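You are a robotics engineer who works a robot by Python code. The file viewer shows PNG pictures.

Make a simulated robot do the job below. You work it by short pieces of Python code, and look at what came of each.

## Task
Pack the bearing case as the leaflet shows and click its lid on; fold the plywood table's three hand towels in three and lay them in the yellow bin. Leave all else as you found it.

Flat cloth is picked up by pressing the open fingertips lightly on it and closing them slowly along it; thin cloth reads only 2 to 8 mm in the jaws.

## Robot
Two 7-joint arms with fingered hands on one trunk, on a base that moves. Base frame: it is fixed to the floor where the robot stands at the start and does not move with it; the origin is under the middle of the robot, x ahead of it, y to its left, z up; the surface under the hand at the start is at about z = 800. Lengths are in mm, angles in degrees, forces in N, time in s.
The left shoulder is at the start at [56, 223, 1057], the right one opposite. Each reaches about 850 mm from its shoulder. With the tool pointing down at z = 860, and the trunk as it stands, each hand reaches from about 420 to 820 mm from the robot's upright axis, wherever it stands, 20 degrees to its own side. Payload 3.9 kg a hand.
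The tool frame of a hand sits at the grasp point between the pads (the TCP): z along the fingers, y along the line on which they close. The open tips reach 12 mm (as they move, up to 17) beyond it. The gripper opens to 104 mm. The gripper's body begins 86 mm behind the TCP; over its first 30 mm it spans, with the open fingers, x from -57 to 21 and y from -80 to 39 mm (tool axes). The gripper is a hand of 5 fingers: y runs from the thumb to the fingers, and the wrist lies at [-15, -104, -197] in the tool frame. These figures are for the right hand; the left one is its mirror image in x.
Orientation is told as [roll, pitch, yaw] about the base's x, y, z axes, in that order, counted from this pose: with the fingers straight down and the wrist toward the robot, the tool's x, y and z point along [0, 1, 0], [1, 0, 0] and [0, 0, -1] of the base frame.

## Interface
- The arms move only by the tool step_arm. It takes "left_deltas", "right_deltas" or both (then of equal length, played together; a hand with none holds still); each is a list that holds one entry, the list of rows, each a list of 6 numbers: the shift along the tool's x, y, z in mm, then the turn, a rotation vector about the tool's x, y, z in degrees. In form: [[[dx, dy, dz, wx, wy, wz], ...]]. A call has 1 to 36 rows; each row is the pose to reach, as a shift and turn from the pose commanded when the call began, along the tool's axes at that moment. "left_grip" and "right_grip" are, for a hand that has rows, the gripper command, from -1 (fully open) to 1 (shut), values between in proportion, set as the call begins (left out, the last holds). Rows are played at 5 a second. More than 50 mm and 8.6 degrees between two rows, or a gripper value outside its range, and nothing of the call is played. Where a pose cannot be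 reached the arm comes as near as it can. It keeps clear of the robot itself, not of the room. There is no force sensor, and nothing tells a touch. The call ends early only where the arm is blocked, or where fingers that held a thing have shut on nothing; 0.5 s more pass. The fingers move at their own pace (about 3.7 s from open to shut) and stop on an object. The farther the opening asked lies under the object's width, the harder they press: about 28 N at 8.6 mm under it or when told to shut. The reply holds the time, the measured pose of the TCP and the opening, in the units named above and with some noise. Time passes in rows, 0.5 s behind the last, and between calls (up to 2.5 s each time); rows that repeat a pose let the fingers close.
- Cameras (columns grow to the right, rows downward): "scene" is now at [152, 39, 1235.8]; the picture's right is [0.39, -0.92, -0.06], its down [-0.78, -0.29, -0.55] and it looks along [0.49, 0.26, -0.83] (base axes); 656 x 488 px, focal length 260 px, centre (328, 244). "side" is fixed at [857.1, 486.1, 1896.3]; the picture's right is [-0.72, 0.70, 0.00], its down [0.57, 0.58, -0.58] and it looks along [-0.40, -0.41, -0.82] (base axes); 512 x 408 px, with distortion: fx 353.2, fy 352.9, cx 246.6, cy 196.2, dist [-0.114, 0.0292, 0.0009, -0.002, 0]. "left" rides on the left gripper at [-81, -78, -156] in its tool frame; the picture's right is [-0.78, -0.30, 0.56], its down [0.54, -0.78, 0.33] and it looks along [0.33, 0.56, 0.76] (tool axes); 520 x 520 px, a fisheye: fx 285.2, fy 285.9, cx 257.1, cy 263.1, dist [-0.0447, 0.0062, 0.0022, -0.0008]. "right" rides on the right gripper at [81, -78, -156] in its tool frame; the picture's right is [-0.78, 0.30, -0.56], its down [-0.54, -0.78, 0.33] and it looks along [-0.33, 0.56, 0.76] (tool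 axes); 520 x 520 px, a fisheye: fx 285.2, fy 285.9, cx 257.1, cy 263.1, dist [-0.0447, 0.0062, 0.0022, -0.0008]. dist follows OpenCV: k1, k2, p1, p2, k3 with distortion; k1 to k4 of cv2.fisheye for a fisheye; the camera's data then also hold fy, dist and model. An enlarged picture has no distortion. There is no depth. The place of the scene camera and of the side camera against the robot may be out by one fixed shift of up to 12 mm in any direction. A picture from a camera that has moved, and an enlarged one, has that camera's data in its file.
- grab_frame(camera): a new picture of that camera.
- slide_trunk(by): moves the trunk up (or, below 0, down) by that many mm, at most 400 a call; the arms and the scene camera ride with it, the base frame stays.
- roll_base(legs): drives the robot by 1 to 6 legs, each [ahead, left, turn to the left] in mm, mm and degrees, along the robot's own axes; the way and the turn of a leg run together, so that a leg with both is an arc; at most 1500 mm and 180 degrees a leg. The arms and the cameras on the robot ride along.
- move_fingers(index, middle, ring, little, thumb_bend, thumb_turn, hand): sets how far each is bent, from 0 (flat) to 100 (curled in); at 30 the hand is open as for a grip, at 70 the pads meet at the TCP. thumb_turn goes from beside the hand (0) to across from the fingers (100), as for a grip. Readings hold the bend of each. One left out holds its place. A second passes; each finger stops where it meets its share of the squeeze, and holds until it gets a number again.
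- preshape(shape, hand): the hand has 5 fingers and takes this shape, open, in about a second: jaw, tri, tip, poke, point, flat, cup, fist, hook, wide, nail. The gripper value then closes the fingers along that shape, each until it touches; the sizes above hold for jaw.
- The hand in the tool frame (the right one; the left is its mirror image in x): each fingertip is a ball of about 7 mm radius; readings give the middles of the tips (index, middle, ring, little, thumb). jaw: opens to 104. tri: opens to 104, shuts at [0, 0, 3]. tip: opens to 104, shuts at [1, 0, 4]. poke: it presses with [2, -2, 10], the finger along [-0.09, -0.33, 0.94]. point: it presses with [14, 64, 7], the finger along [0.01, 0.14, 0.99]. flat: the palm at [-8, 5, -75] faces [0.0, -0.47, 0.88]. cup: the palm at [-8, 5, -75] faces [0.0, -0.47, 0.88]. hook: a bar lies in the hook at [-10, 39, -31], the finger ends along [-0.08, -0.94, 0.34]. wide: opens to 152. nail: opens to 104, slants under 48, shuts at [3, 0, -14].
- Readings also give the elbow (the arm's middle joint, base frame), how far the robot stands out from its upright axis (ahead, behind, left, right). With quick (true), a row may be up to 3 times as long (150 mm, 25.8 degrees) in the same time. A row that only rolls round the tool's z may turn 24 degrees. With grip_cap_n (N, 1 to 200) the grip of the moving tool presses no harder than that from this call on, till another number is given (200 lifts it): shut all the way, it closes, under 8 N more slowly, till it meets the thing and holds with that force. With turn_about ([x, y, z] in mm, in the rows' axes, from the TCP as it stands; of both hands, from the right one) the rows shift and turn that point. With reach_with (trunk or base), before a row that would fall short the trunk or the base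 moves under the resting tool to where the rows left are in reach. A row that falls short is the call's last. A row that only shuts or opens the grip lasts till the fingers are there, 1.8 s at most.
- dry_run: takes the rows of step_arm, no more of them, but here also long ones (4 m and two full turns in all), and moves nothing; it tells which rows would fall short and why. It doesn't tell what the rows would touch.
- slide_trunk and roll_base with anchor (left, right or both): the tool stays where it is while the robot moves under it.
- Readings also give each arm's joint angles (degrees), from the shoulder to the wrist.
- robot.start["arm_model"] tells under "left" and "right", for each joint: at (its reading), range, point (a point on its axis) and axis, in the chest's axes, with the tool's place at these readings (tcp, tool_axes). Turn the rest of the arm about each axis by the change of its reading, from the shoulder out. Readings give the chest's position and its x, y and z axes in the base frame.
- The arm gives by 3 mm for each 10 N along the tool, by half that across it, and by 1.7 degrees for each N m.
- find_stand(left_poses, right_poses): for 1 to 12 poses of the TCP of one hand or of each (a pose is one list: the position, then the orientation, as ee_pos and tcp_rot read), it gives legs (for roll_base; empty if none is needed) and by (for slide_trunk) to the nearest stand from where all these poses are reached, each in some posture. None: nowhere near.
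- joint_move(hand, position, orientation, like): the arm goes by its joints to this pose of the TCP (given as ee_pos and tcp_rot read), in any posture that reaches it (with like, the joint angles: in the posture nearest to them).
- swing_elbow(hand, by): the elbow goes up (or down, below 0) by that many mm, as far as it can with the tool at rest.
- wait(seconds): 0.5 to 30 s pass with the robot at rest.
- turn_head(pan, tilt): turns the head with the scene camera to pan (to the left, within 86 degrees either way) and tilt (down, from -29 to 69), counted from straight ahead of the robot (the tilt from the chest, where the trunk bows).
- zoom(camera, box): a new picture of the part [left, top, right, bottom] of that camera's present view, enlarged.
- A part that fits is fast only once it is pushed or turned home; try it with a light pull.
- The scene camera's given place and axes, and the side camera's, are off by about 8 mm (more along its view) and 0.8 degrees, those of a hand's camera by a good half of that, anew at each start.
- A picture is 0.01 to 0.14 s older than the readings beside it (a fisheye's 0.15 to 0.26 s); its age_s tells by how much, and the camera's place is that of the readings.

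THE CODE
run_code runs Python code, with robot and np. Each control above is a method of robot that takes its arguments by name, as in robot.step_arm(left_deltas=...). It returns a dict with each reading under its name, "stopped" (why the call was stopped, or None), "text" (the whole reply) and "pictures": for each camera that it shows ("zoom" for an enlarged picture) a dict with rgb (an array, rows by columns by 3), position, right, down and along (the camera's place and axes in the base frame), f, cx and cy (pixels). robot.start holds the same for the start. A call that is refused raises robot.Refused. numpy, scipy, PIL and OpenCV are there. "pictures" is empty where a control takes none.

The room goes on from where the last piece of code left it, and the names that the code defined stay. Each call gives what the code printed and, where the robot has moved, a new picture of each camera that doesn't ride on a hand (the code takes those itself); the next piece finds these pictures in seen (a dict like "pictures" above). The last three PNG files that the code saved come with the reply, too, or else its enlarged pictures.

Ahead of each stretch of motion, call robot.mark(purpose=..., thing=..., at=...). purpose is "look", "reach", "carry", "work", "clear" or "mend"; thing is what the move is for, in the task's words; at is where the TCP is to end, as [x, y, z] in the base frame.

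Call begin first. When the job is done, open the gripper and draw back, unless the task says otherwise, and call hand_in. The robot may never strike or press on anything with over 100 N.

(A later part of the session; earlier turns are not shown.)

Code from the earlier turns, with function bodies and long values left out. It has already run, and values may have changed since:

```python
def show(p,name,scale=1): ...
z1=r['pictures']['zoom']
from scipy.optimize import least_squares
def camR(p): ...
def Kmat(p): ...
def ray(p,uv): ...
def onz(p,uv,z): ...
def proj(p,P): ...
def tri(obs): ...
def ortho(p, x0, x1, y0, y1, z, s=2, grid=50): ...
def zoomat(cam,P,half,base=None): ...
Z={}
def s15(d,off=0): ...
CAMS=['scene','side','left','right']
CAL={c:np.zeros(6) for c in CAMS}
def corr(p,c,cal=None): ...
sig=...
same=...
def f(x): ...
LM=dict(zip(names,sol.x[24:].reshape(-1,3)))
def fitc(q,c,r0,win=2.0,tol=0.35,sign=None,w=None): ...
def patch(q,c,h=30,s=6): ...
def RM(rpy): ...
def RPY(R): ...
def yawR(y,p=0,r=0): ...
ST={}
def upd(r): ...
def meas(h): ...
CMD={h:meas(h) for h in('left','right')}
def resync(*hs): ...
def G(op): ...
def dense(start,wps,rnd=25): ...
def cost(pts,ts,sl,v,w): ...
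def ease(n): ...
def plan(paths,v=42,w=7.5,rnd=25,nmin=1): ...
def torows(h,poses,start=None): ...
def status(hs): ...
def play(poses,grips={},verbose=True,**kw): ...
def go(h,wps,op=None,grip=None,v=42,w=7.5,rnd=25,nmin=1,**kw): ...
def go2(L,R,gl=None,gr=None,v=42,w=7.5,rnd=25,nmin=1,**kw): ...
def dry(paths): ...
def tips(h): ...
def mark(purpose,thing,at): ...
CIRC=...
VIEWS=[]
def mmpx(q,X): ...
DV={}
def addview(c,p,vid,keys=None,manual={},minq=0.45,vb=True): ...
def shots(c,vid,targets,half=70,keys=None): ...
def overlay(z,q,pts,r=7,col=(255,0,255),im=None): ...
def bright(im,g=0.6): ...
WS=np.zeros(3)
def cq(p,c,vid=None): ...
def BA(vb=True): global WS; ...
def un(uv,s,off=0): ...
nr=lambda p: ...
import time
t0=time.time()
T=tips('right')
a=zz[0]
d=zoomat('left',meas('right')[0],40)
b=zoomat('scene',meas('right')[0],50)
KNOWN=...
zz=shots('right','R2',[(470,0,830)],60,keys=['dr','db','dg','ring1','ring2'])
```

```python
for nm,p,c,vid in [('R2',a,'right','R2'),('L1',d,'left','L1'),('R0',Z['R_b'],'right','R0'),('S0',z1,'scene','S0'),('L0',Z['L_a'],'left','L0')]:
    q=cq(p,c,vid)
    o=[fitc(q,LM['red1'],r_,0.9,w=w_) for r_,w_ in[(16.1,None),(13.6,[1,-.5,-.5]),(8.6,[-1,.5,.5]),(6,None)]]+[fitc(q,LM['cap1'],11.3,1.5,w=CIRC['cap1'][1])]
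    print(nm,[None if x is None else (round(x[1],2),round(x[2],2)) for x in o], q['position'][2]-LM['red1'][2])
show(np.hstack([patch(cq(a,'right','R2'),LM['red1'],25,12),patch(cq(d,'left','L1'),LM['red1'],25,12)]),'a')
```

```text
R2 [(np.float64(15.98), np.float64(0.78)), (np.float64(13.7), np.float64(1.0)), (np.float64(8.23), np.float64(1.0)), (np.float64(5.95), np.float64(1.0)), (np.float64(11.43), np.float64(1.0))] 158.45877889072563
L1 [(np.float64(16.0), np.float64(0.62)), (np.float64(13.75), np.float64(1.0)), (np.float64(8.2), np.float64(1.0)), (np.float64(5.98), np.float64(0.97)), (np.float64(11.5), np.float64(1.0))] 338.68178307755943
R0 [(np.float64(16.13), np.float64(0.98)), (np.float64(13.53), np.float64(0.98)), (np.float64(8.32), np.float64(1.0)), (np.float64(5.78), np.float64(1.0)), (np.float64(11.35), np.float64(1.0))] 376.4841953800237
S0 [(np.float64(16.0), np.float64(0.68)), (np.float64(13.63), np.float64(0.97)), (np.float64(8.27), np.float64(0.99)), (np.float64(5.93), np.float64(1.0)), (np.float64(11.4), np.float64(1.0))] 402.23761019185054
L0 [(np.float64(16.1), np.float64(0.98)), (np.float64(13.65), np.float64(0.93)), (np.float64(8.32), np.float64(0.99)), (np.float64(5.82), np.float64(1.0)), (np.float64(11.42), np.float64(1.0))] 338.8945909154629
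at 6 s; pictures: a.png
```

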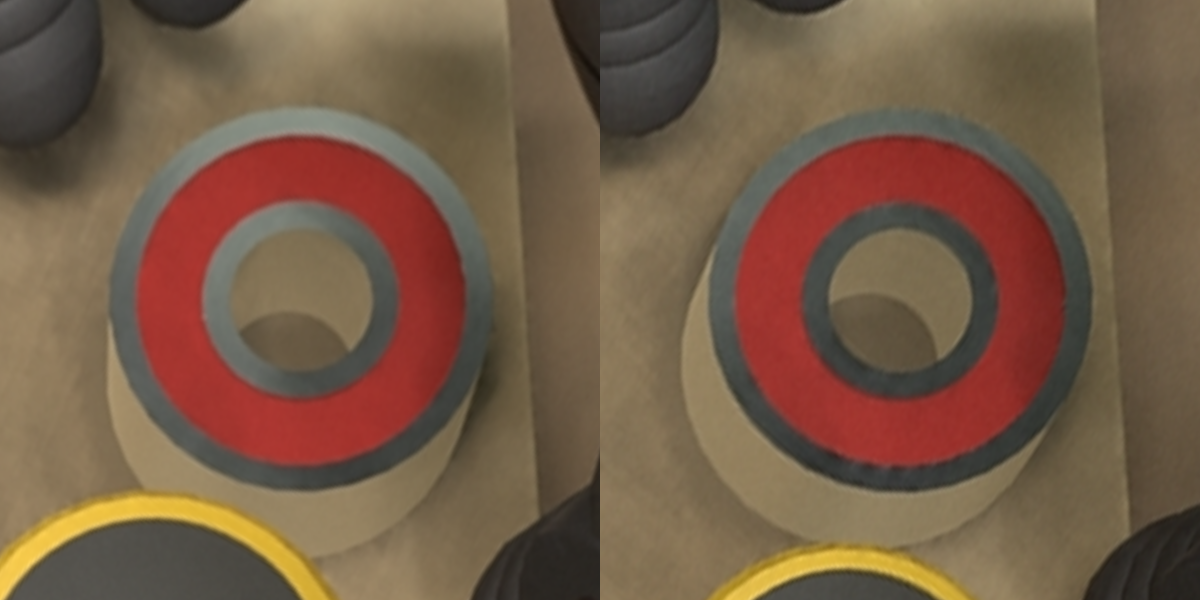

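```python
for k in('red1','red2'): CIRC[k]=(13.7,CIRC[k][1])
for k in('cap1','cap2'): CIRC[k]=(11.4,CIRC[k][1])
def goto_meas(h,target,R=None,**kw):
    # command so that the measured pose lands on target
    e=meas(h)[0]-CMD[h][0]
    return go(h,[(np.array(target,float)-e,R)],**kw)
def grip(h,op=None,cap=15,g=1):
    r=play({h:[CMD[h]]},{h:G(op) if op is not None else g},grip_cap_n=cap); print(ST[h+'_fingertips']); return r
goto_meas('right',[413.5,212.0,820.2])
grip('right',cap=15)
a=zoomat('right',meas('right')[0],85); d=zoomat('left',meas('right')[0],40); T=tips('right')
show(np.hstack([bright(overlay(a,cq(a,'right'),T[[0,1,4]])),bright(overlay(d,cq(d,'left'),T[[0,1,4]]))]),'a',1.5)
```

```text
right pos [413.5 212.3 820.4] rot [-0.1  0.  34.9] err [-0.6 -1.   1.1] open 49.2 elbow [377.0, -162.0, 1032.0] t 7.1
right pos [413.5 212.2 820.4] rot [-0.1  0.  34.9] err [-0.6 -1.1  1.1] open 23.3 elbow [377.0, -162.0, 1031.0] t 9.1
[[8.1, 18.9, 4.2], [-10.0, 19.0, 4.1], [-23.7, -8.3, -62.3], [-36.2, -8.0, -66.5], [0.0, -20.3, 3.0]]
at 9 s; pictures: scene, side, a.png
```

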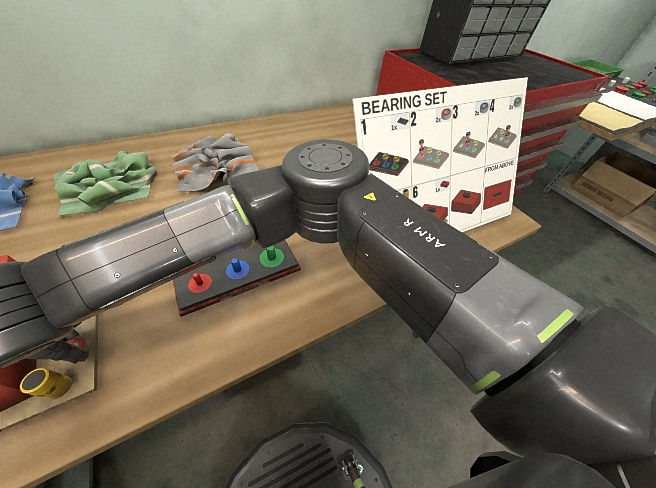

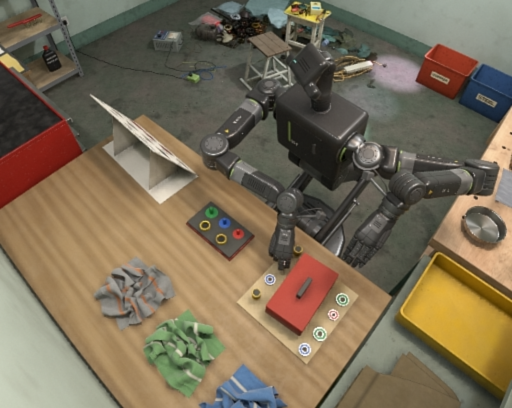

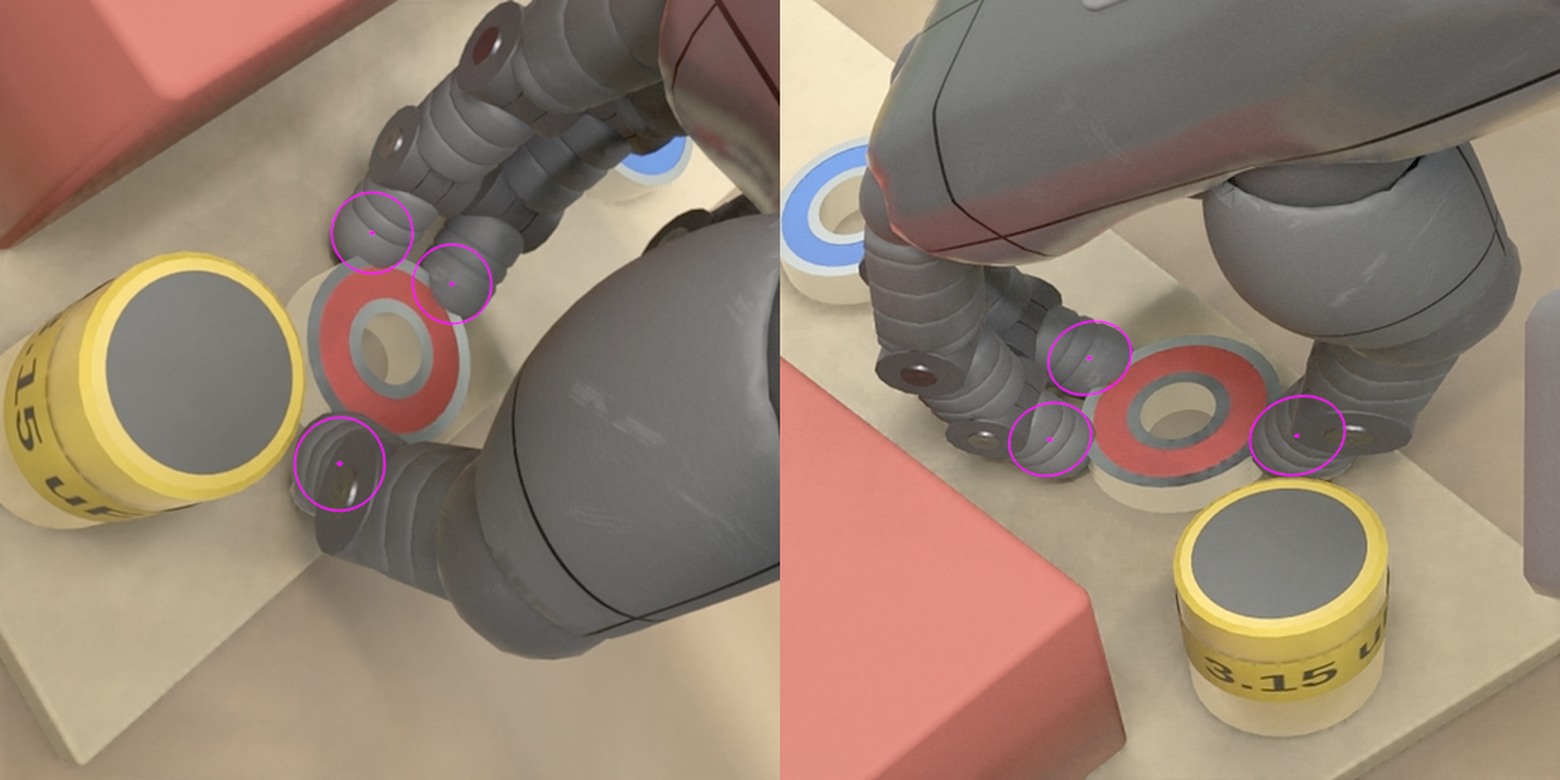

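```python
def held(h,key,zoff=0.8,vid=None,half=70,r0=None):
    # fit the held part's top circle; its height comes from its known radius
    p,R=meas(h); z=zoomat(h,p,half); q=cq(z,h,vid); c=p+R@np.array([0,0,zoff]); r0=r0 or CIRC[key][0]
    o=fitc(q,c,r0,4,w=CIRC[key][1])
    o=fitc(q,o[0],o[1],1.0,w=CIRC[key][1])
    c2=q['position']+(o[0]-q['position'])*r0/o[1]
    print('held at fixed z',R.T@(o[0]-p),'r',round(o[1],2),'q',round(o[2],2),'| by size',R.T@(c2-p))
    return R.T@(o[0]-p),z
off,a=held('right','red1',820.4-LM['red1'][2])
mark('carry','red bearing',[456,32,833])
Rg=yawR(35); tgt=LM['dr'][:2]-(Rg@off)[:2]
r=go('right',[((*CMD['right'][0][:2],878),Rg),((*tgt,880),Rg),((*tgt,862),Rg)],v=38)
off2,a=held('right','red1',off[2])
zz=shots('right','R3',[meas('right')[0]-[0,0,20]],100,keys=['dr','db','dg','ring1','ring2'])
zz+=shots('right','R3',[(470,-50,825)],70,keys=['db','dg','ring1','ring2'])
zz+=shots('right','R3',[(470,220,825)],90,keys=['blue1','cap1','cap2'])
show(np.hstack([bright(z['rgb']) for z in zz]),'a')
BA()
```

```text
held at fixed z [-0.95  0.27  0.76] r 13.8 q 0.86 | by size [-0.35 -0.31 -0.39]
right pos [455.1  31.2 862.6] rot [-0.1  0.  35. ] err [-0.08 -1.48  0.6 ] open 22.9 elbow [360.0, -345.0, 1048.0] t 11.1
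held at fixed z [-0.89  0.16  0.76] r 13.85 q 0.83 | by size [-0.04 -0.67 -0.88]
right R3 dr d(-0.2,0.5) r18.9 q0.66; db d(-0.3,1.6) r20.3 q0.59; ring2 d(-1.2,2.1) r17.9 q0.51
right R3 db d(-0.3,1.6) r20.3 q0.59; dg d(-0.3,2.5) r22.8 q0.88; ring2 d(-1.2,2.0) r17.9 q0.69
right R3 blue1 d(-1.0,-2.6) r15.0 q0.99; cap1 d(1.0,-3.8) r11.1 q1.00; cap2 d(-3.0,-3.4) r11.0 q0.99
rms 0.6727598945740358 WS [-5.71 -6.31 -5.47]
scene [ 1.42  2.34  8.68  0.21 -0.22 -0.3 ] +- [1.59 4.21 4.48 0.11 0.16 0.15]
side [  1.14  -5.69 -14.16  -0.1   -0.09  -0.34] +- [3.98 4.55 3.2  0.23 0.2  0.19]
left [-4.78 -0.08  8.37 -0.11 -0.18  0.55] +- [0.92 0.77 1.23 0.14 0.11 0.15]
right [ 1.55  2.02  0.51 -0.02 -0.38 -0.07] +- [0.56 0.55 1.13 0.13 0.11 0.13]
bNR [345.32 186.17 807.73] [0.77 0.61 1.21]
blue1 [497.07 226.76 820.2 ] [0.78 0.43 1.01]
blue2 [581.67 452.59 820.16] [1.22 0.94 1.03]
cap1 [363.72 226.09 854.48] [0.64 0.34 0.97]
cap2 [569.2  235.84 854.44] [0.91 0.58 0.97]
db [460.81 -34.39 821.17] [0.93 0.72 1.04]
dg [ 465.33 -100.47  821.3 ] [1.07 0.89 1.07]
dr [456.14  31.76 821.2 ] [0.81 0.57 1.02]
green1 [381.29 437.17 821.18] [1.   0.72 1.05]
green2 [515.35 455.17 821.25] [1.15 0.85 1.05]
pb [460.8  -34.39 848.65] [0.94 0.73 1.16]
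pg [ 465.31 -100.5   850.71] [1.08 0.9  1.15]
pr [456.12  31.74 846.26] [0.82 0.59 1.21]
red1 [414.   212.37 819.15] [0.67 0.32 1.  ]
red2 [439.41 447.24 819.27] [1.05 0.75 1.02]
ring1 [516.05   9.82 832.98] [0.93 0.67 1.02]
ring2 [521.75 -70.36 832.97] [1.08 0.85 1.05]
at 11 s; pictures: scene, side, a.png
```

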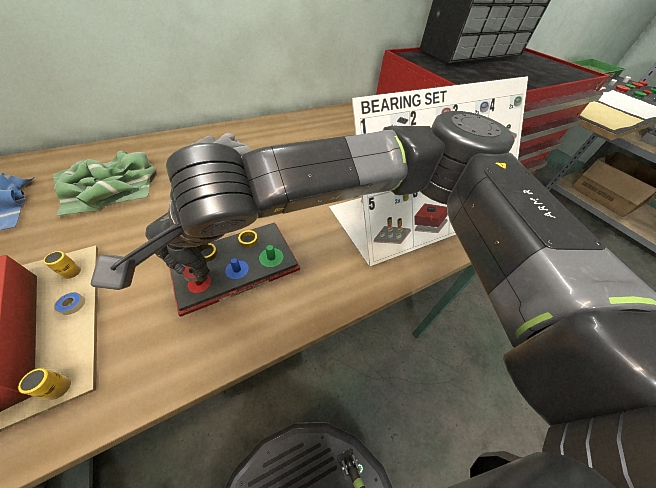

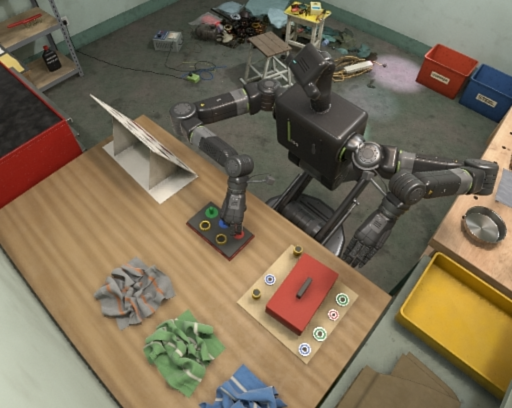

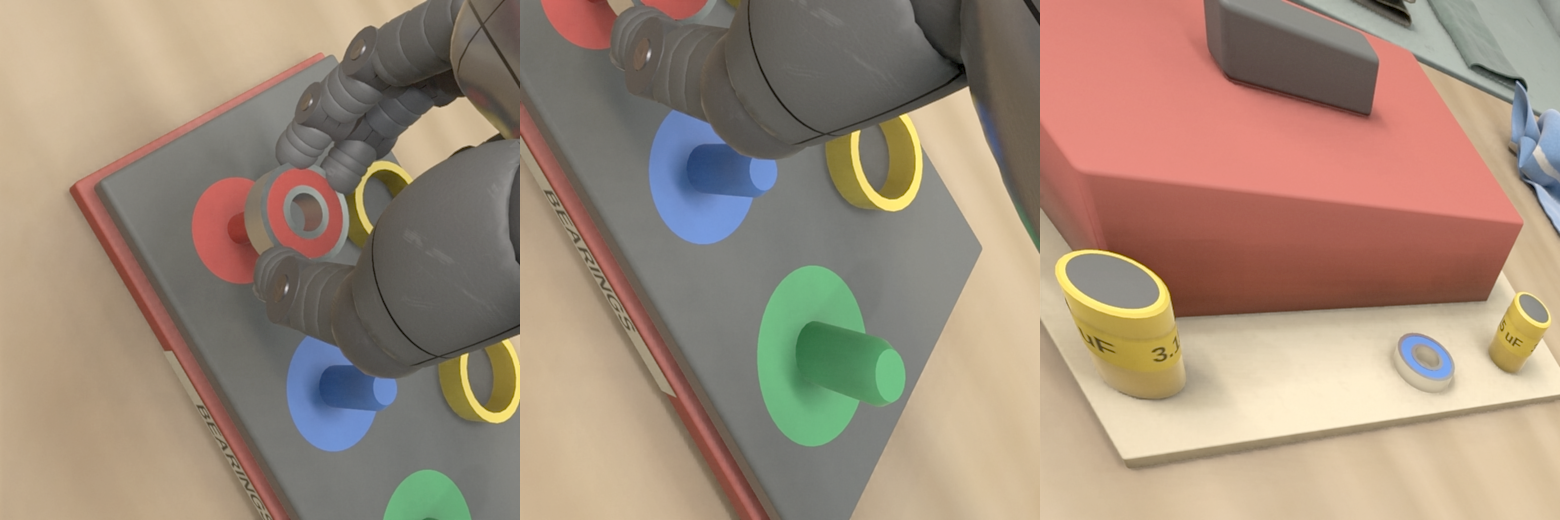

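```python
def resid():
    for V in VIEWS:
        if not V['obs']: continue
        q=cq(V['p'],V['cam'],V['vid'])
        print(V['vid'],' '.join('%s(%.1f,%.1f)'%(k,*(onz(q,o[0],LM[k][2])-LM[k])[:2]) for k,o in V['obs'].items() if k in CIRC))
BA(False); resid()
for k,v in DV.items(): print(k,v)
for p,c,vid,P,uv,s in KNOWN:
    q=cq(p,c,vid); dd=ray(q,uv); t=((P-q['position'])*dd).sum(1); print(vid,(q['position']+dd*t[:,None]-P).round(1).tolist())
print(LM['dr'],LM['red1'])
print(ST['chest position'],ST['robot x, y, heading'])
```

```text
S0 cap1(0.0,0.1) cap2(-0.0,-0.0) red1(-0.1,-0.1) blue1(-0.0,0.1)
S0 ring1(-0.0,0.0) ring2(-0.0,0.0) dr(0.0,0.0) db(0.0,0.0) dg(0.1,0.0)
side cap1(0.1,-0.1) cap2(0.1,-0.0) red1(-0.1,0.2) blue1(-0.0,0.1) green1(0.2,-0.0) red2(-0.0,-0.1) green2(0.0,-0.1) blue2(-0.0,0.2) ring1(-0.1,-0.2)
L0 cap1(-0.0,-0.0) cap2(0.1,-0.0) red1(0.0,0.0) blue1(0.1,-0.0) green1(-0.0,-0.1) red2(-0.0,0.1) blue2(-0.0,-0.2)
L0 ring1(-0.0,0.0) ring2(-0.1,0.1) dr(0.0,-0.0) db(0.1,-0.1) dg(0.2,-0.1)
R0 ring1(0.0,-0.0) ring2(0.0,-0.1) dr(-0.0,0.0) db(-0.0,-0.1)
R0 cap1(0.0,0.1) cap2(-0.1,0.0) red1(0.1,0.1) blue1(-0.1,-0.1)
R1 red1(0.0,-0.0) cap1(0.0,-0.0)
R1 dr(-0.0,-0.1) db(0.1,-0.1) dg(-0.0,0.1) ring1(-0.1,0.0) ring2(0.0,-0.0)
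R1 red2(0.0,0.1) green1(0.0,0.1) green2(0.1,0.2)
S1 dr(-0.0,-0.0) db(0.0,-0.0) dg(0.0,0.0) ring1(0.0,-0.0) ring2(-0.0,0.0)
S1 red1(-0.0,-0.0) blue1(-0.0,-0.0) cap1(0.0,0.1)
R2 red1(0.0,-0.0) cap1(-0.0,-0.0)
L1 red1(-0.0,0.0) cap1(-0.0,-0.0)
R2 dr(0.1,0.0) db(-0.3,0.5) dg(0.3,-0.6)
L1 red2(0.0,0.0) green1(-0.0,0.0) green2(0.0,0.1) blue2(-0.0,-0.0)
R3 dr(0.1,0.0) db(-0.1,0.1) ring2(0.0,-0.0)
R3 db(-0.1,0.1) dg(-0.0,0.0) ring2(0.1,-0.1)
R3 blue1(0.0,0.1) cap1(-0.1,-0.4) cap2(-0.0,-0.0)
L0 [-0.09 -0.01 -0.13  0.   -0.    0.01]
R0 [ 0.19  0.14  0.41  0.01  0.06 -0.03]
R1 [-0.59 -0.06  0.69  0.02 -0.1  -0.01]
S0 [-0.07 -0.06 -0.11  0.01 -0.01 -0.  ]
S1 [ 0.1   0.1   0.17 -0.   -0.   -0.01]
side [ 0.   -0.01 -0.01 -0.   -0.   -0.01]
L1 [ 0.03  0.01  0.17 -0.01 -0.    0.  ]
R2 [-0.14  0.03 -0.28 -0.04 -0.01  0.01]
R3 [ 0.55 -0.06 -2.86 -0.    0.01  0.03]
R1 [[-0.4, 0.7, -0.3], [0.0, 0.2, -0.0], [-0.3, 0.9, -0.4]]
L0 [[-0.2, 0.7, -0.4], [-0.1, -0.1, -0.1], [-0.3, 1.0, -0.7]]
S1 [[0.0, 0.2, 0.2], [-0.7, -1.1, -1.2]]
R2 [[0.2, 0.1, 0.2], [0.5, -0.5, 0.5], [0.0, 0.2, -0.0]]
L1 [[0.9, -0.7, 0.7], [1.0, -0.9, 0.8], [0.2, -0.8, 0.3]]
[456.15  31.75 821.17] [414.01 212.37 819.13]
[16.8, 1.7, 1062.0] [-1.8, 0.1, -0.2]
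at 11 s; pictures: none, as the robot has not moved
```

```python
r=robot.grab_frame(camera='right'); print(r['text']); print(r['pictures']['right']['age_s'])
zz=shots('right','R4',[meas('right')[0]-[0,0,20]],100,keys=['dr','db','dg','ring1','ring2'])
zz+=shots('right','R4',[(470,-50,825)],70,keys=['db','dg','ring1','ring2'])
zz+=shots('right','R4',[(470,220,825)],90,keys=['blue1','cap1','cap2'])
show(zz[0],'a')
```

```text
taken
0.187
right R4 dr d(0.1,0.6) r19.0 q0.66; db d(-0.1,1.5) r20.4 q0.59; ring2 d(-0.9,2.0) r17.9 q0.51
right R4 db d(-0.1,1.5) r20.4 q0.59; dg d(-0.1,2.3) r22.8 q0.88; ring2 d(-0.9,1.9) r17.9 q0.69
right R4 blue1 d(-0.7,-2.1) r15.1 q0.96; cap1 d(1.0,-2.8) r11.2 q1.00; cap2 d(-2.2,-2.5) r11.0 q1.00
at 11 s; pictures: a.png
```

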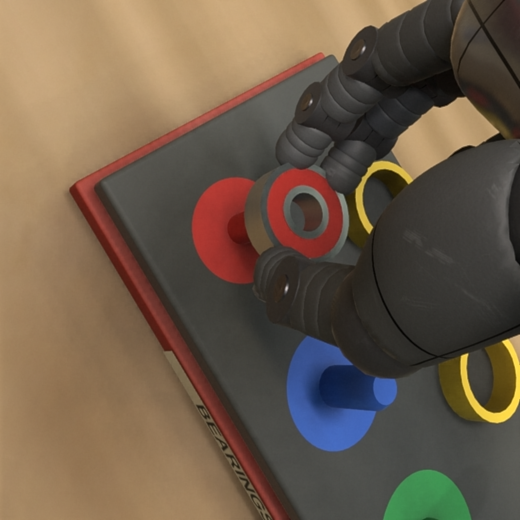

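```python
VIEWS[:]=[V for V in VIEWS if V['vid']!='R4']
def ease(n,soft=None):
    soft=SOFT[0] if soft is None else soft
    if n<=1: return np.ones(1)
    if n==2: return np.array([0.8,1.]) if soft else np.array([.55,1.])
    wv=np.ones(n); wv[0]=0.55
    if soft:
        wv[-1]=0.025; wv[-2]=0.3
        if n>4: wv[-3]=0.75
    else:
        wv[-1]=0.4
        if n>5: wv[-2]=0.8
    return np.cumsum(wv)/wv.sum()
SOFT=[True]
p=CMD['right'][0]+[0.8,1.1,0]; e=meas('right')[0]-CMD['right'][0]
r=go('right',[((p[0],p[1],859),None),((p[0],p[1],833.3-e[2]),None)],v=9,rnd=1)
off3,a=held('right','red1',0.2)
show(bright(a['rgb']),'a')
```

```text
right pos [456.   32.5 833.9] rot [-0.1  0.  34.9] err [ 0.02 -1.28  1.2 ] open 22.9 elbow [360.0, -343.0, 1032.0] t 12.4
held at fixed z [-0.94  0.    0.2 ] r 13.84 q 0.83 | by size [-0.14 -0.78 -1.36]
at 12 s; pictures: scene, side, a.png
```

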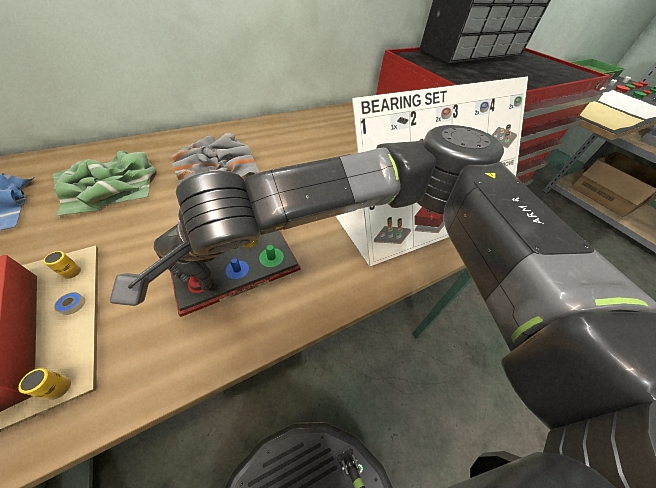

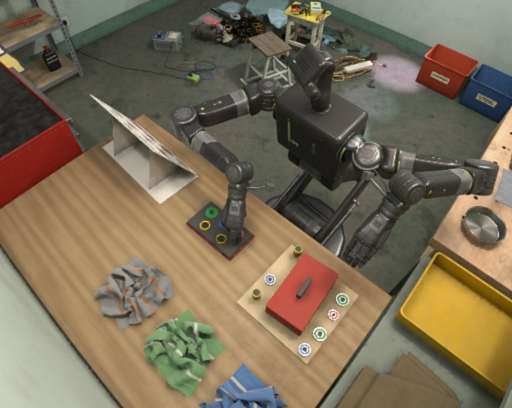

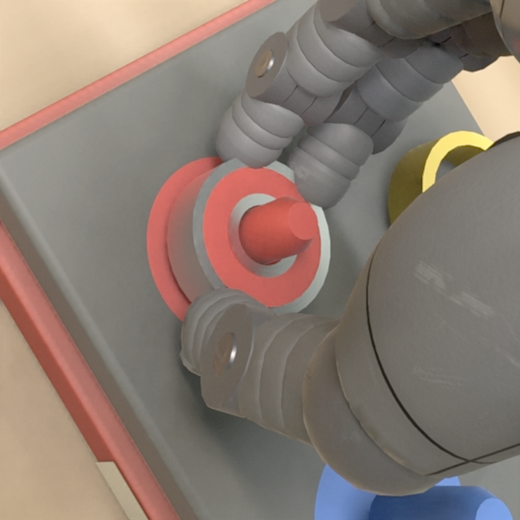

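```python
shots('right','R5',[(470,-50,825)],70,keys=['db','dg','ring1','ring2']); shots('right','R5',[(470,220,825)],90,keys=['blue1','cap1','cap2'])
LOOSE={'R1','R2','R3'}
KNOWN[:]=[(p,c,('R0' if vid in('R1','R2') else vid),P,uv,s) for p,c,vid,P,uv,s in KNOWN if vid!='L1']
import inspect
def BA(vb=True):
    global WS
    ns=sorted({k for V in VIEWS for k in V['obs']}); vids=sorted({V['vid'] for V in VIEWS}|{k[2] for k in KNOWN}); nv=len(vids); o0=27+6*nv
    def f(x):
        cal=x[:24].reshape(4,6); ws=x[24:27]; dv=x[27:o0].reshape(-1,6); X=dict(zip(ns,x[o0:].reshape(-1,3))); res=[]
        def Q(p,c,vid):
            q=corr(p,c,cal[CAMS.index(c)]+dv[vids.index(vid)])
            if c=='scene': q['position']=q['position']+ws
            return q
        for V in VIEWS:
            if not V['obs']: continue
            q=Q(V['p'],V['cam'],V['vid']); d=V['obs']
            res.append(((proj(q,[X[k] for k in d])-np.array([o[0] for o in d.values()]))/np.array([o[1] for o in d.values()])[:,None]).ravel())
        for p,c,vid,P,uv,s in KNOWN:
            q=Q(p,c,vid); res.append((np.cross(P-q['position'],ray(q,uv))/s).ravel())
        for i,c in enumerate(CAMS): res.append(cal[i]/sig[c])
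        res.append(ws/6)
        for i,v in enumerate(vids): res.append(dv[i]/([3,3,3,.3,.3,.3] if v in LOOSE else [.7,.7,.7,.1,.1,.1] if v[0]=='S' else [.4,.4,.4,.08,.08,.08]))
        for g in same:
            zz=np.array([X[k][2] for k in g if k in X])
            if len(zz)>1: res.append((zz-zz.mean())/0.2)
        for a,b in [('pr','dr'),('pb','db'),('pg','dg')]: res.append((X[a]-X[b])[:2]/0.15)
        for k in ns: res.append((X[k]-LM[k])/30)
        return np.concatenate(res)
    x0=np.r_[np.concatenate([CAL[c] for c in CAMS]),WS,np.concatenate([DV.get(v,np.zeros(6)) for v in vids]),np.concatenate([LM[k] for k in ns])]
    s=least_squares(f,x0,loss='soft_l1',max_nfev=25)
    for i,c in enumerate(CAMS): CAL[c]=s.x[i*6:i*6+6]
    WS=s.x[24:27]
    for i,v in enumerate(vids): DV[v]=s.x[27+6*i:33+6*i]
    LM.update(dict(zip(ns,s.x[o0:].reshape(-1,3))))
    cov=np.linalg.inv(s.jac.T@s.jac); sd=np.sqrt(np.diag(cov))
    if vb:
        print('rms',np.sqrt(np.mean(s.fun**2)),'WS',WS)
        for i,c in enumerate(CAMS): print(c,CAL[c],'+-',sd[6*i:6*i+6])
        for i,k in enumerate(ns):
            if k in CIRC or k in('pr','pb','pg','bNR'): print(k,LM[k],sd[o0+3*i:o0+3*i+3])
KNOWN.append((nr(d),'left','L1',T[[0,1,4]],un([(1049,436),(1092,356),(1300,435)],1.5,780),0.9))
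BA(); print({k:LM[k] for k in('lNL','lFL','lNR','lFR')})
dry({'left':[((439,447,822),yawR(-22)),((581,452,822),yawR(-30)),((381,437,822),yawR(-10)),((456,32,840),yawR(-30)),((465,-100,835),yawR(-35))]})
mark('clear','red bearing',[480,-120,930])
grip('right',op=44)
upd(robot.preshape(shape='tri',hand='left'))
mark('reach','red bearing',[439.4,447.2,821])
p=CMD['right'][0]
r=go2([((425,440,930),yawR(-18)),((439.4,447.2,880),yawR(-22))],[((p[0],p[1],895),None),((490,-120,930),yawR(30))],gl=G(44),gr=G(50))
zz=shots('left','L2',[(420,440,820),(550,450,820)],75,keys=['red2','green1','green2','blue2'])
zz+=shots('left','L2',[(470,220,825)],80,keys=['cap1','cap2'])
show(np.hstack([bright(z['rgb']) for z in zz]),'a')
```

```text
right R5 db d(0.3,0.3) r20.6 q0.53; dg d(0.3,0.5) r23.1 q0.88; ring2 d(0.2,0.3) r18.1 q0.84
right R5 blue1 d(0.3,-0.2) r15.3 q0.89; cap1 d(0.5,-0.3) r11.4 q0.93; cap2 d(0.2,-0.2) r11.2 q0.78
rms 0.5571328525939202 WS [-5.41 -5.14 -5.88]
scene [ 1.49  2.45  8.59  0.22 -0.17 -0.26] +- [1.58 4.3  4.58 0.11 0.16 0.14]
side [  1.87  -5.04 -11.01  -0.08  -0.09  -0.28] +- [3.95 4.46 2.97 0.22 0.2  0.18]
left [-4.62  0.15  9.11 -0.03 -0.16  0.55] +- [1.03 0.83 1.16 0.14 0.11 0.14]
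right [ 1.01  1.88  0.2  -0.03 -0.32 -0.06] +- [0.53 0.65 1.18 0.14 0.12 0.12]
bNR [345.3  186.48 808.4 ] [0.77 0.66 1.29]
blue1 [496.67 226.8  820.83] [0.79 0.49 1.09]
blue2 [581.22 451.81 820.76] [1.29 0.97 1.11]
cap1 [363.66 226.29 854.98] [0.66 0.46 1.04]
cap2 [568.59 235.79 855.01] [0.91 0.6  1.04]
db [460.31 -33.66 821.77] [0.8  0.68 1.12]
dg [464.78 -99.59 821.9 ] [0.91 0.84 1.14]
dr [455.7   32.35 821.8 ] [0.72 0.56 1.11]
green1 [381.44 436.61 821.62] [1.07 0.83 1.14]
green2 [515.12 454.44 821.71] [1.22 0.9  1.14]
pb [460.3  -33.66 849.17] [0.81 0.7  1.22]
pg [464.76 -99.62 851.23] [0.92 0.85 1.21]
pr [455.68  32.34 846.79] [0.73 0.57 1.27]
red1 [413.82 212.55 819.74] [0.68 0.42 1.09]
red2 [439.38 446.58 819.78] [1.12 0.84 1.11]
ring1 [515.43  10.41 833.6 ] [0.82 0.65 1.1 ]
ring2 [521.04 -69.59 833.6 ] [0.93 0.81 1.12]
{'lNL': array([347.18, 380.85, 870.08]), 'lFL': array([562.05, 415.99, 870.08]), 'lNR': array([367.48, 252.6 , 870.03]), 'lFR': array([583.19, 288.37, 870.07])}
left hand would fall short: row 5 (row 5: the arm would meet the other arm; short by 91.0 mm and 4.0 degrees; the last pose is in reach with the trunk moved by -150.0 mm; with reach_with the robot looks for a place from which the rows are in reach)
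left fingertips at the last pose, as now bent (base frame): [[509.0, -139.0, 833.0], [519.0, -126.0, 832.0], [530.0, -113.0, 836.0], [536.0, -99.0, 855.0], [416.0, -67.0, 834.0]]
right pos [456.   32.4 834.3] rot [-0.1  0.  34.9] err [ 0.02 -1.38  1.6 ] open 43.7 elbow [360.0, -344.0, 1032.0] t 14.2
[[8.1, 28.7, 4.0], [-9.5, 28.9, 3.9], [-25.7, -6.1, -57.1], [-37.0, -8.2, -62.3], [0.2, -31.2, 2.8]]
left pos [439.1 446.4 881.5] rot [ -0.2   0.2 -22. ] err [-0.3 -0.8  1.5] open 43.3 elbow [49.0, 551.0, 1077.0] t 17.7
right pos [ 490.4 -121.2  931.3] rot [ 0.2  0.  30.1] err [ 0.4 -1.2  1.3] open 48.8 elbow [283.0, -459.0, 1072.0] t 17.7
left L2 red2 d(-0.7,0.6) r13.8 q1.00; green1 d(-1.1,0.5) r17.8 q1.00
left L2 
left L2 cap1 d(-1.0,-1.3) r11.5 q1.00; cap2 d(0.7,-0.9) r11.4 q0.81
at 18 s; pictures: scene, side, a.png
```

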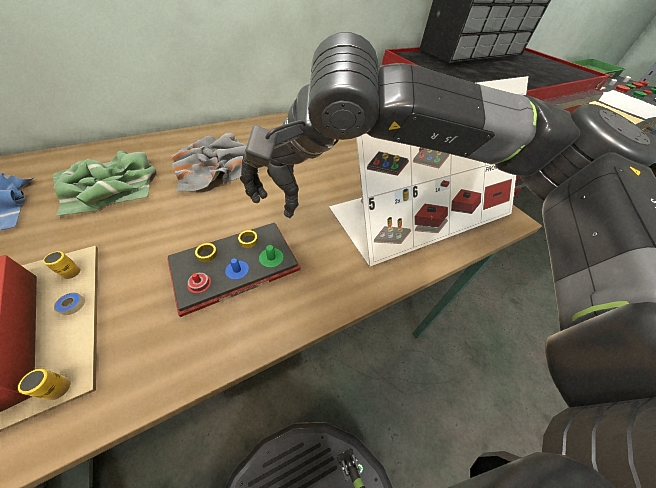

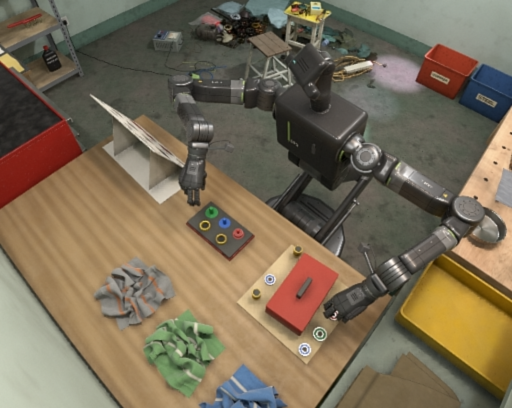

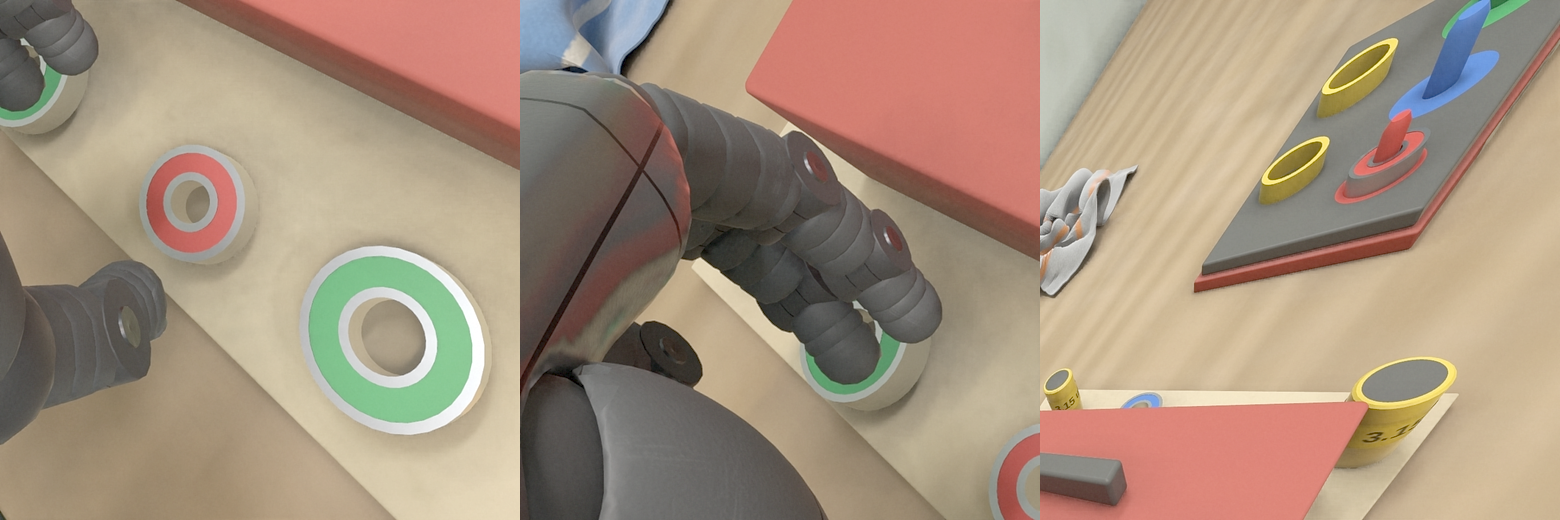

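```python
BA(False)
T=tips('left'); a=zoomat('left',meas('left')[0],85); d=zoomat('right',meas('left')[0],30)
show(np.hstack([bright(overlay(a,cq(a,'left','L2'),T[[0,1,4]])),bright(overlay(d,cq(d,'right'),T[[0,1,4]]))]),'a',1.5)
print(LM['red2'],CAL['left'],DV['L2'],ST['left_fingertips'])
```

```text
[438.92 446.21 820.31] [-4.09 -0.21  9.37 -0.05 -0.21  0.54] [ 0.15 -0.23  1.23  0.03 -0.01  0.02] [[-9.2, 28.9, 3.8], [9.5, 29.8, 4.2], [24.6, -6.1, -54.6], [37.2, -7.7, -62.0], [0.1, -29.5, 3.5]]
at 18 s; pictures: a.png
```

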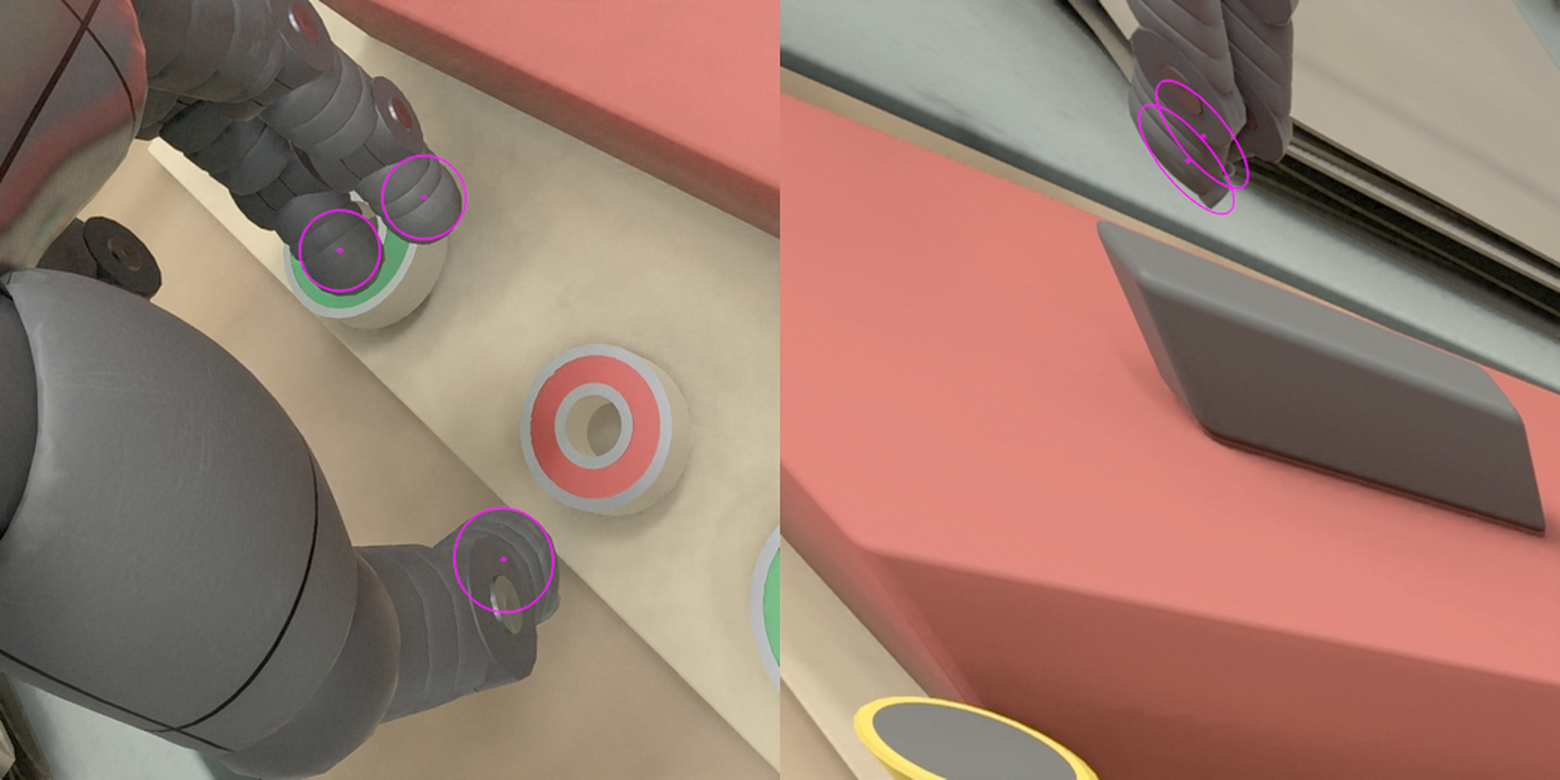

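```python
KNOWN.append((nr(a),'left','L2',T[[0,1,4]],un([(422,200),(340,253),(505,561)],1.5),0.8))
def descend(h,target,R=None,v=28,**kw):
    e=meas(h)[0]-CMD[h][0]; t=np.array(target,float)-e; p=CMD[h][0]
    return go(h,[((t[0],t[1],p[2]-min(10,(p[2]-t[2])/3)),R),(t,R)],v=v,rnd=3,**kw)
descend('left',[438.9,446.4,820.6])
grip('left',cap=15)
off,a=held('left','red2',0.3)
show(bright(a['rgb']),'a')
```

```text
left pos [439.3 446.  820.8] rot [ -0.2   0.2 -22.1] err [ 0.1 -1.2  1.7] open 43.3 elbow [54.0, 551.0, 1072.0] t 18.9
left pos [439.4 446.2 821. ] rot [ -0.2   0.2 -22. ] err [ 0.2 -1.   1.9] open 24.8 elbow [54.0, 551.0, 1073.0] t 20.7
[[-9.0, 17.8, 3.9], [8.2, 18.3, 3.6], [24.9, -6.9, -61.2], [34.7, -8.5, -65.4], [-0.3, -20.8, 3.1]]
held at fixed z [-0.2  -2.33  0.31] r 13.59 q 0.88 | by size [ 0.4  -1.78  1.52]
at 21 s; pictures: scene, side, a.png
```

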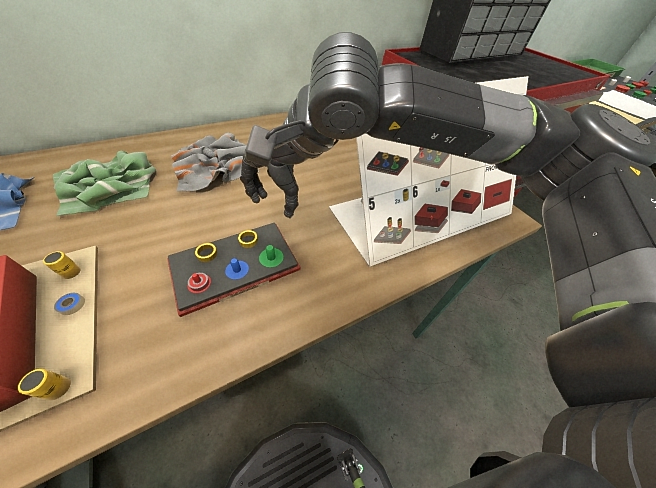

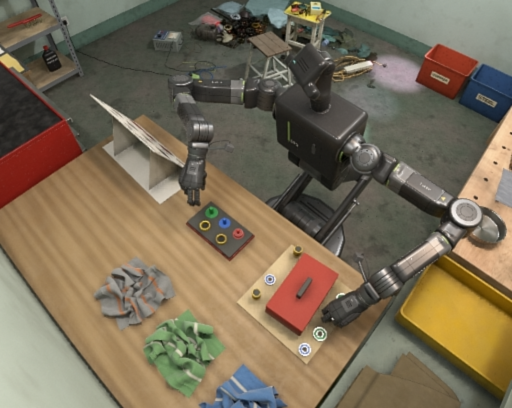

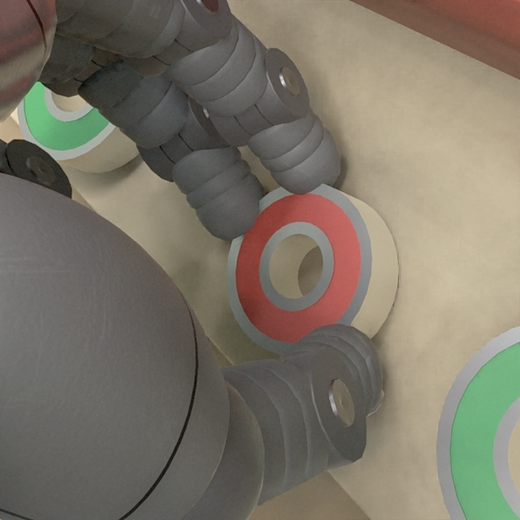

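```python
shots('left','L3',[(400,440,820)],75,keys=['green1','green2'])
off=np.array([0,-1.4,1.2]); Rg=yawR(-30); tgt=LM['dr'][:2]-(Rg@off)[:2]; p=CMD['left'][0]
wps=[((p[0],p[1],925),yawR(-22)),((450,250,925),yawR(-27)),((*tgt,885),Rg),((*tgt,861),Rg)]
t=dry({'left':wps})
if 'every row' in t:
    mark('carry','red bearing',[455.7,32.3,843])
    go('left',wps,rnd=22)
    off2,a=held('left','red2',1.2)
    zz=[a]+shots('left','L4',[(470,-20,825)],110,keys=['db','dg','ring1','ring2'])
    zz+=shots('left','L4',[(450,32,825)],60,keys=['dr'])
    show(np.hstack([bright(z['rgb']) for z in zz]),'a')
```

```text
left L3 green1 d(-0.1,0.5) r17.7 q1.00
every row is in reach
left fingertips at the last pose, as now bent (base frame): [[468.0, 14.0, 858.0], [476.0, 29.0, 858.0], [463.0, 56.0, 923.0], [468.0, 66.0, 928.0], [438.0, 41.0, 859.0]]
left pos [456.5  31.2 862.7] rot [  0.   -0.1 -29.8] err [-0.34 -0.82  1.7 ] open 23.3 elbow [327.0, 376.0, 953.0] t 24.7
held at fixed z [ 0.38 -2.47  1.2 ] r 13.58 q 0.82 | by size [ 1.02 -1.88  2.5 ]
left L4 db d(-0.2,3.1) r20.5 q0.90; dg d(-0.1,3.4) r22.9 q0.87; ring2 d(-0.4,3.3) r17.9 q0.98
left L4 dr d(-0.3,3.0) r19.0 q0.52
at 25 s; pictures: scene, side, a.png
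```

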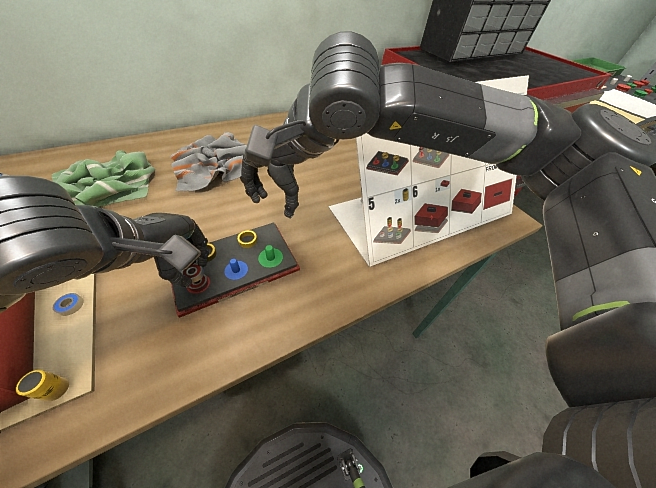

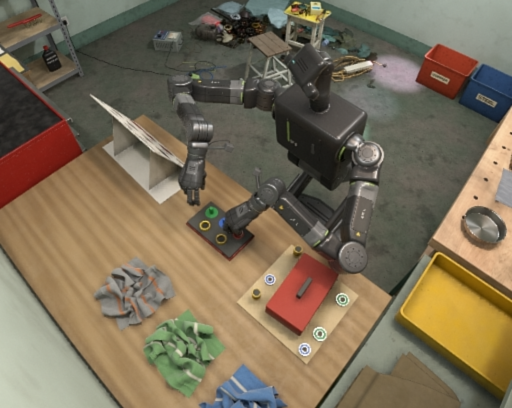

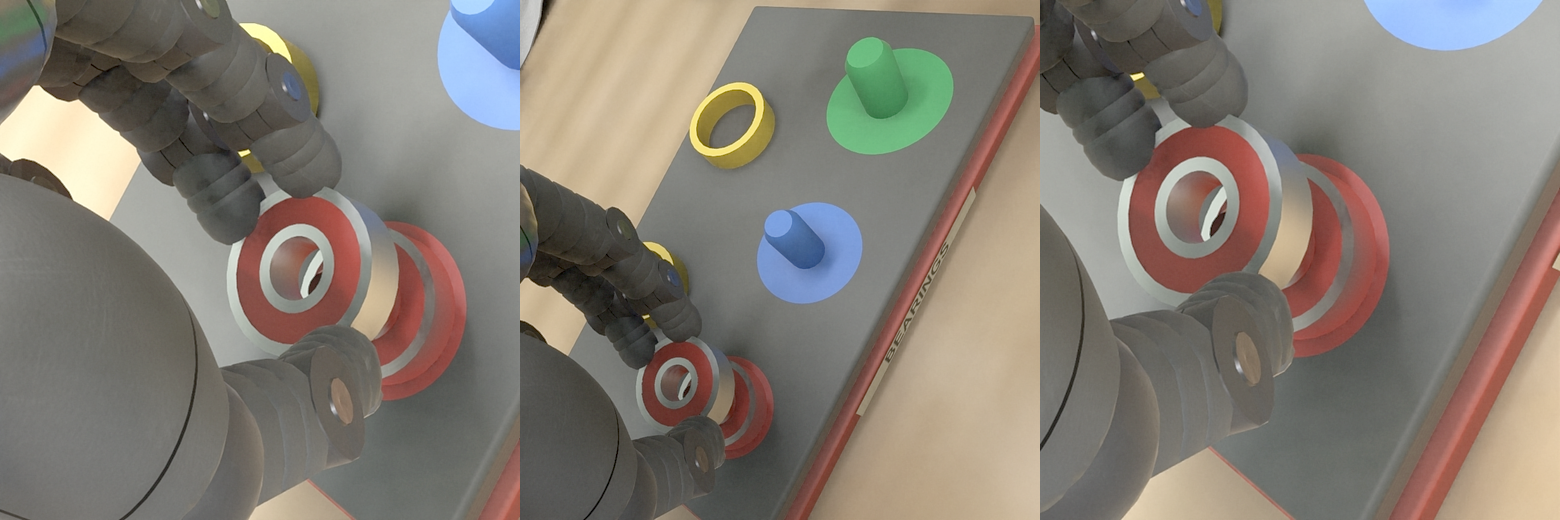

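```python
VIEWS[:]=[V for V in VIEWS if V['vid']!='L4']
print(ST['chest position'],ST['chest axes'],ST['robot x, y, heading'],ST['left_joint angles'])
r=upd(robot.swing_elbow(hand='left',by=90)); status(['left']); print(r['stopped'],ST['left_joint angles'])
def relpeg(h,key,disc,zoff,others=('dr','db','dg','ring1','ring2')):
    # mean shift of the case's marks as this hand's camera sees them now, and the held part's place
    p,R=meas(h); base=robot.grab_frame(camera=h)['pictures'][h]; ds=[];ws=[]
    for k in others:
        uv=proj(base,LM[k])
        if np.linalg.norm(uv-260)>215: continue
        z=zoomat(h,LM[k],55,base); q=cq(z,h); o=fitc(q,LM[k],CIRC[k][0],4.5,w=CIRC[k][1])
        if o is None: continue
        o=fitc(q,o[0],o[1],1.0,w=CIRC[k][1])
        if o is None or o[2]<0.4 or abs(o[1]-CIRC[k][0])>0.5: continue
        print(' ',k,(o[0]-LM[k])[:2],'r',round(o[1],2),'q',round(o[2],2)); ds.append((o[0]-LM[k])[:2]); ws.append(o[2]**2/(30+np.linalg.norm(LM[k]-LM[disc]))**2)
    dmean=np.average(ds,axis=0,weights=ws)
    z=zoomat(h,p,60,base); q=cq(z,h); c=p+R@np.array([0,0,zoff]); r0=CIRC[key][0]
    o=fitc(q,c,r0,4,w=CIRC[key][1]); o=fitc(q,o[0],o[1],1.0,w=CIRC[key][1])
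    c2=q['position']+(o[0]-q['position'])*r0/o[1]
    print('  held fixed',R.T@(o[0]-p),'r',round(o[1],2),'q',round(o[2],2),'size',R.T@(c2-p))
    need=LM[disc][:2]+dmean-(o[0][:2]+c2[:2])/2
    print('  shift needed',need,' (fixed',LM[disc][:2]+dmean-o[0][:2],'size',LM[disc][:2]+dmean-c2[:2],')')
    return need,z
need,z=relpeg('left','red2','dr',1.2); show(bright(z['rgb']),'a')
```

```text
[18.5, -0.5, 1061.7] [[0.9868, 0.0001, -0.1616], [0.0, 1.0, 0.0005], [0.1616, -0.0005, 0.9868]] [-1.8, 0.1, -0.2] [76.7, 31.0, -64.0, 122.3, 50.5, -88.5, 49.9]
left pos [456.5  31.1 862.6] rot [  0.   -0.1 -29.8] err [-0.34 -0.92  1.6 ] open 23.3 elbow [333.0, 397.0, 1047.0] t 26.0
None [96.7, 35.5, -86.6, 122.2, 57.4, -73.0, 61.0]
  dr [-0.31  0.96] r 18.99 q 0.54
  db [-0.28  1.26] r 20.4 q 0.89
  dg [-0.19  1.61] r 22.86 q 0.88
  ring2 [-0.8   1.62] r 17.94 q 0.82
  held fixed [ 0.29 -2.45  1.2 ] r 13.6 q 0.81 size [ 0.83 -1.96  2.28]
  shift needed [0.43 1.14]  (fixed [0.77 1.25] size [0.09 1.03] )
at 26 s; pictures: scene, side, a.png
```

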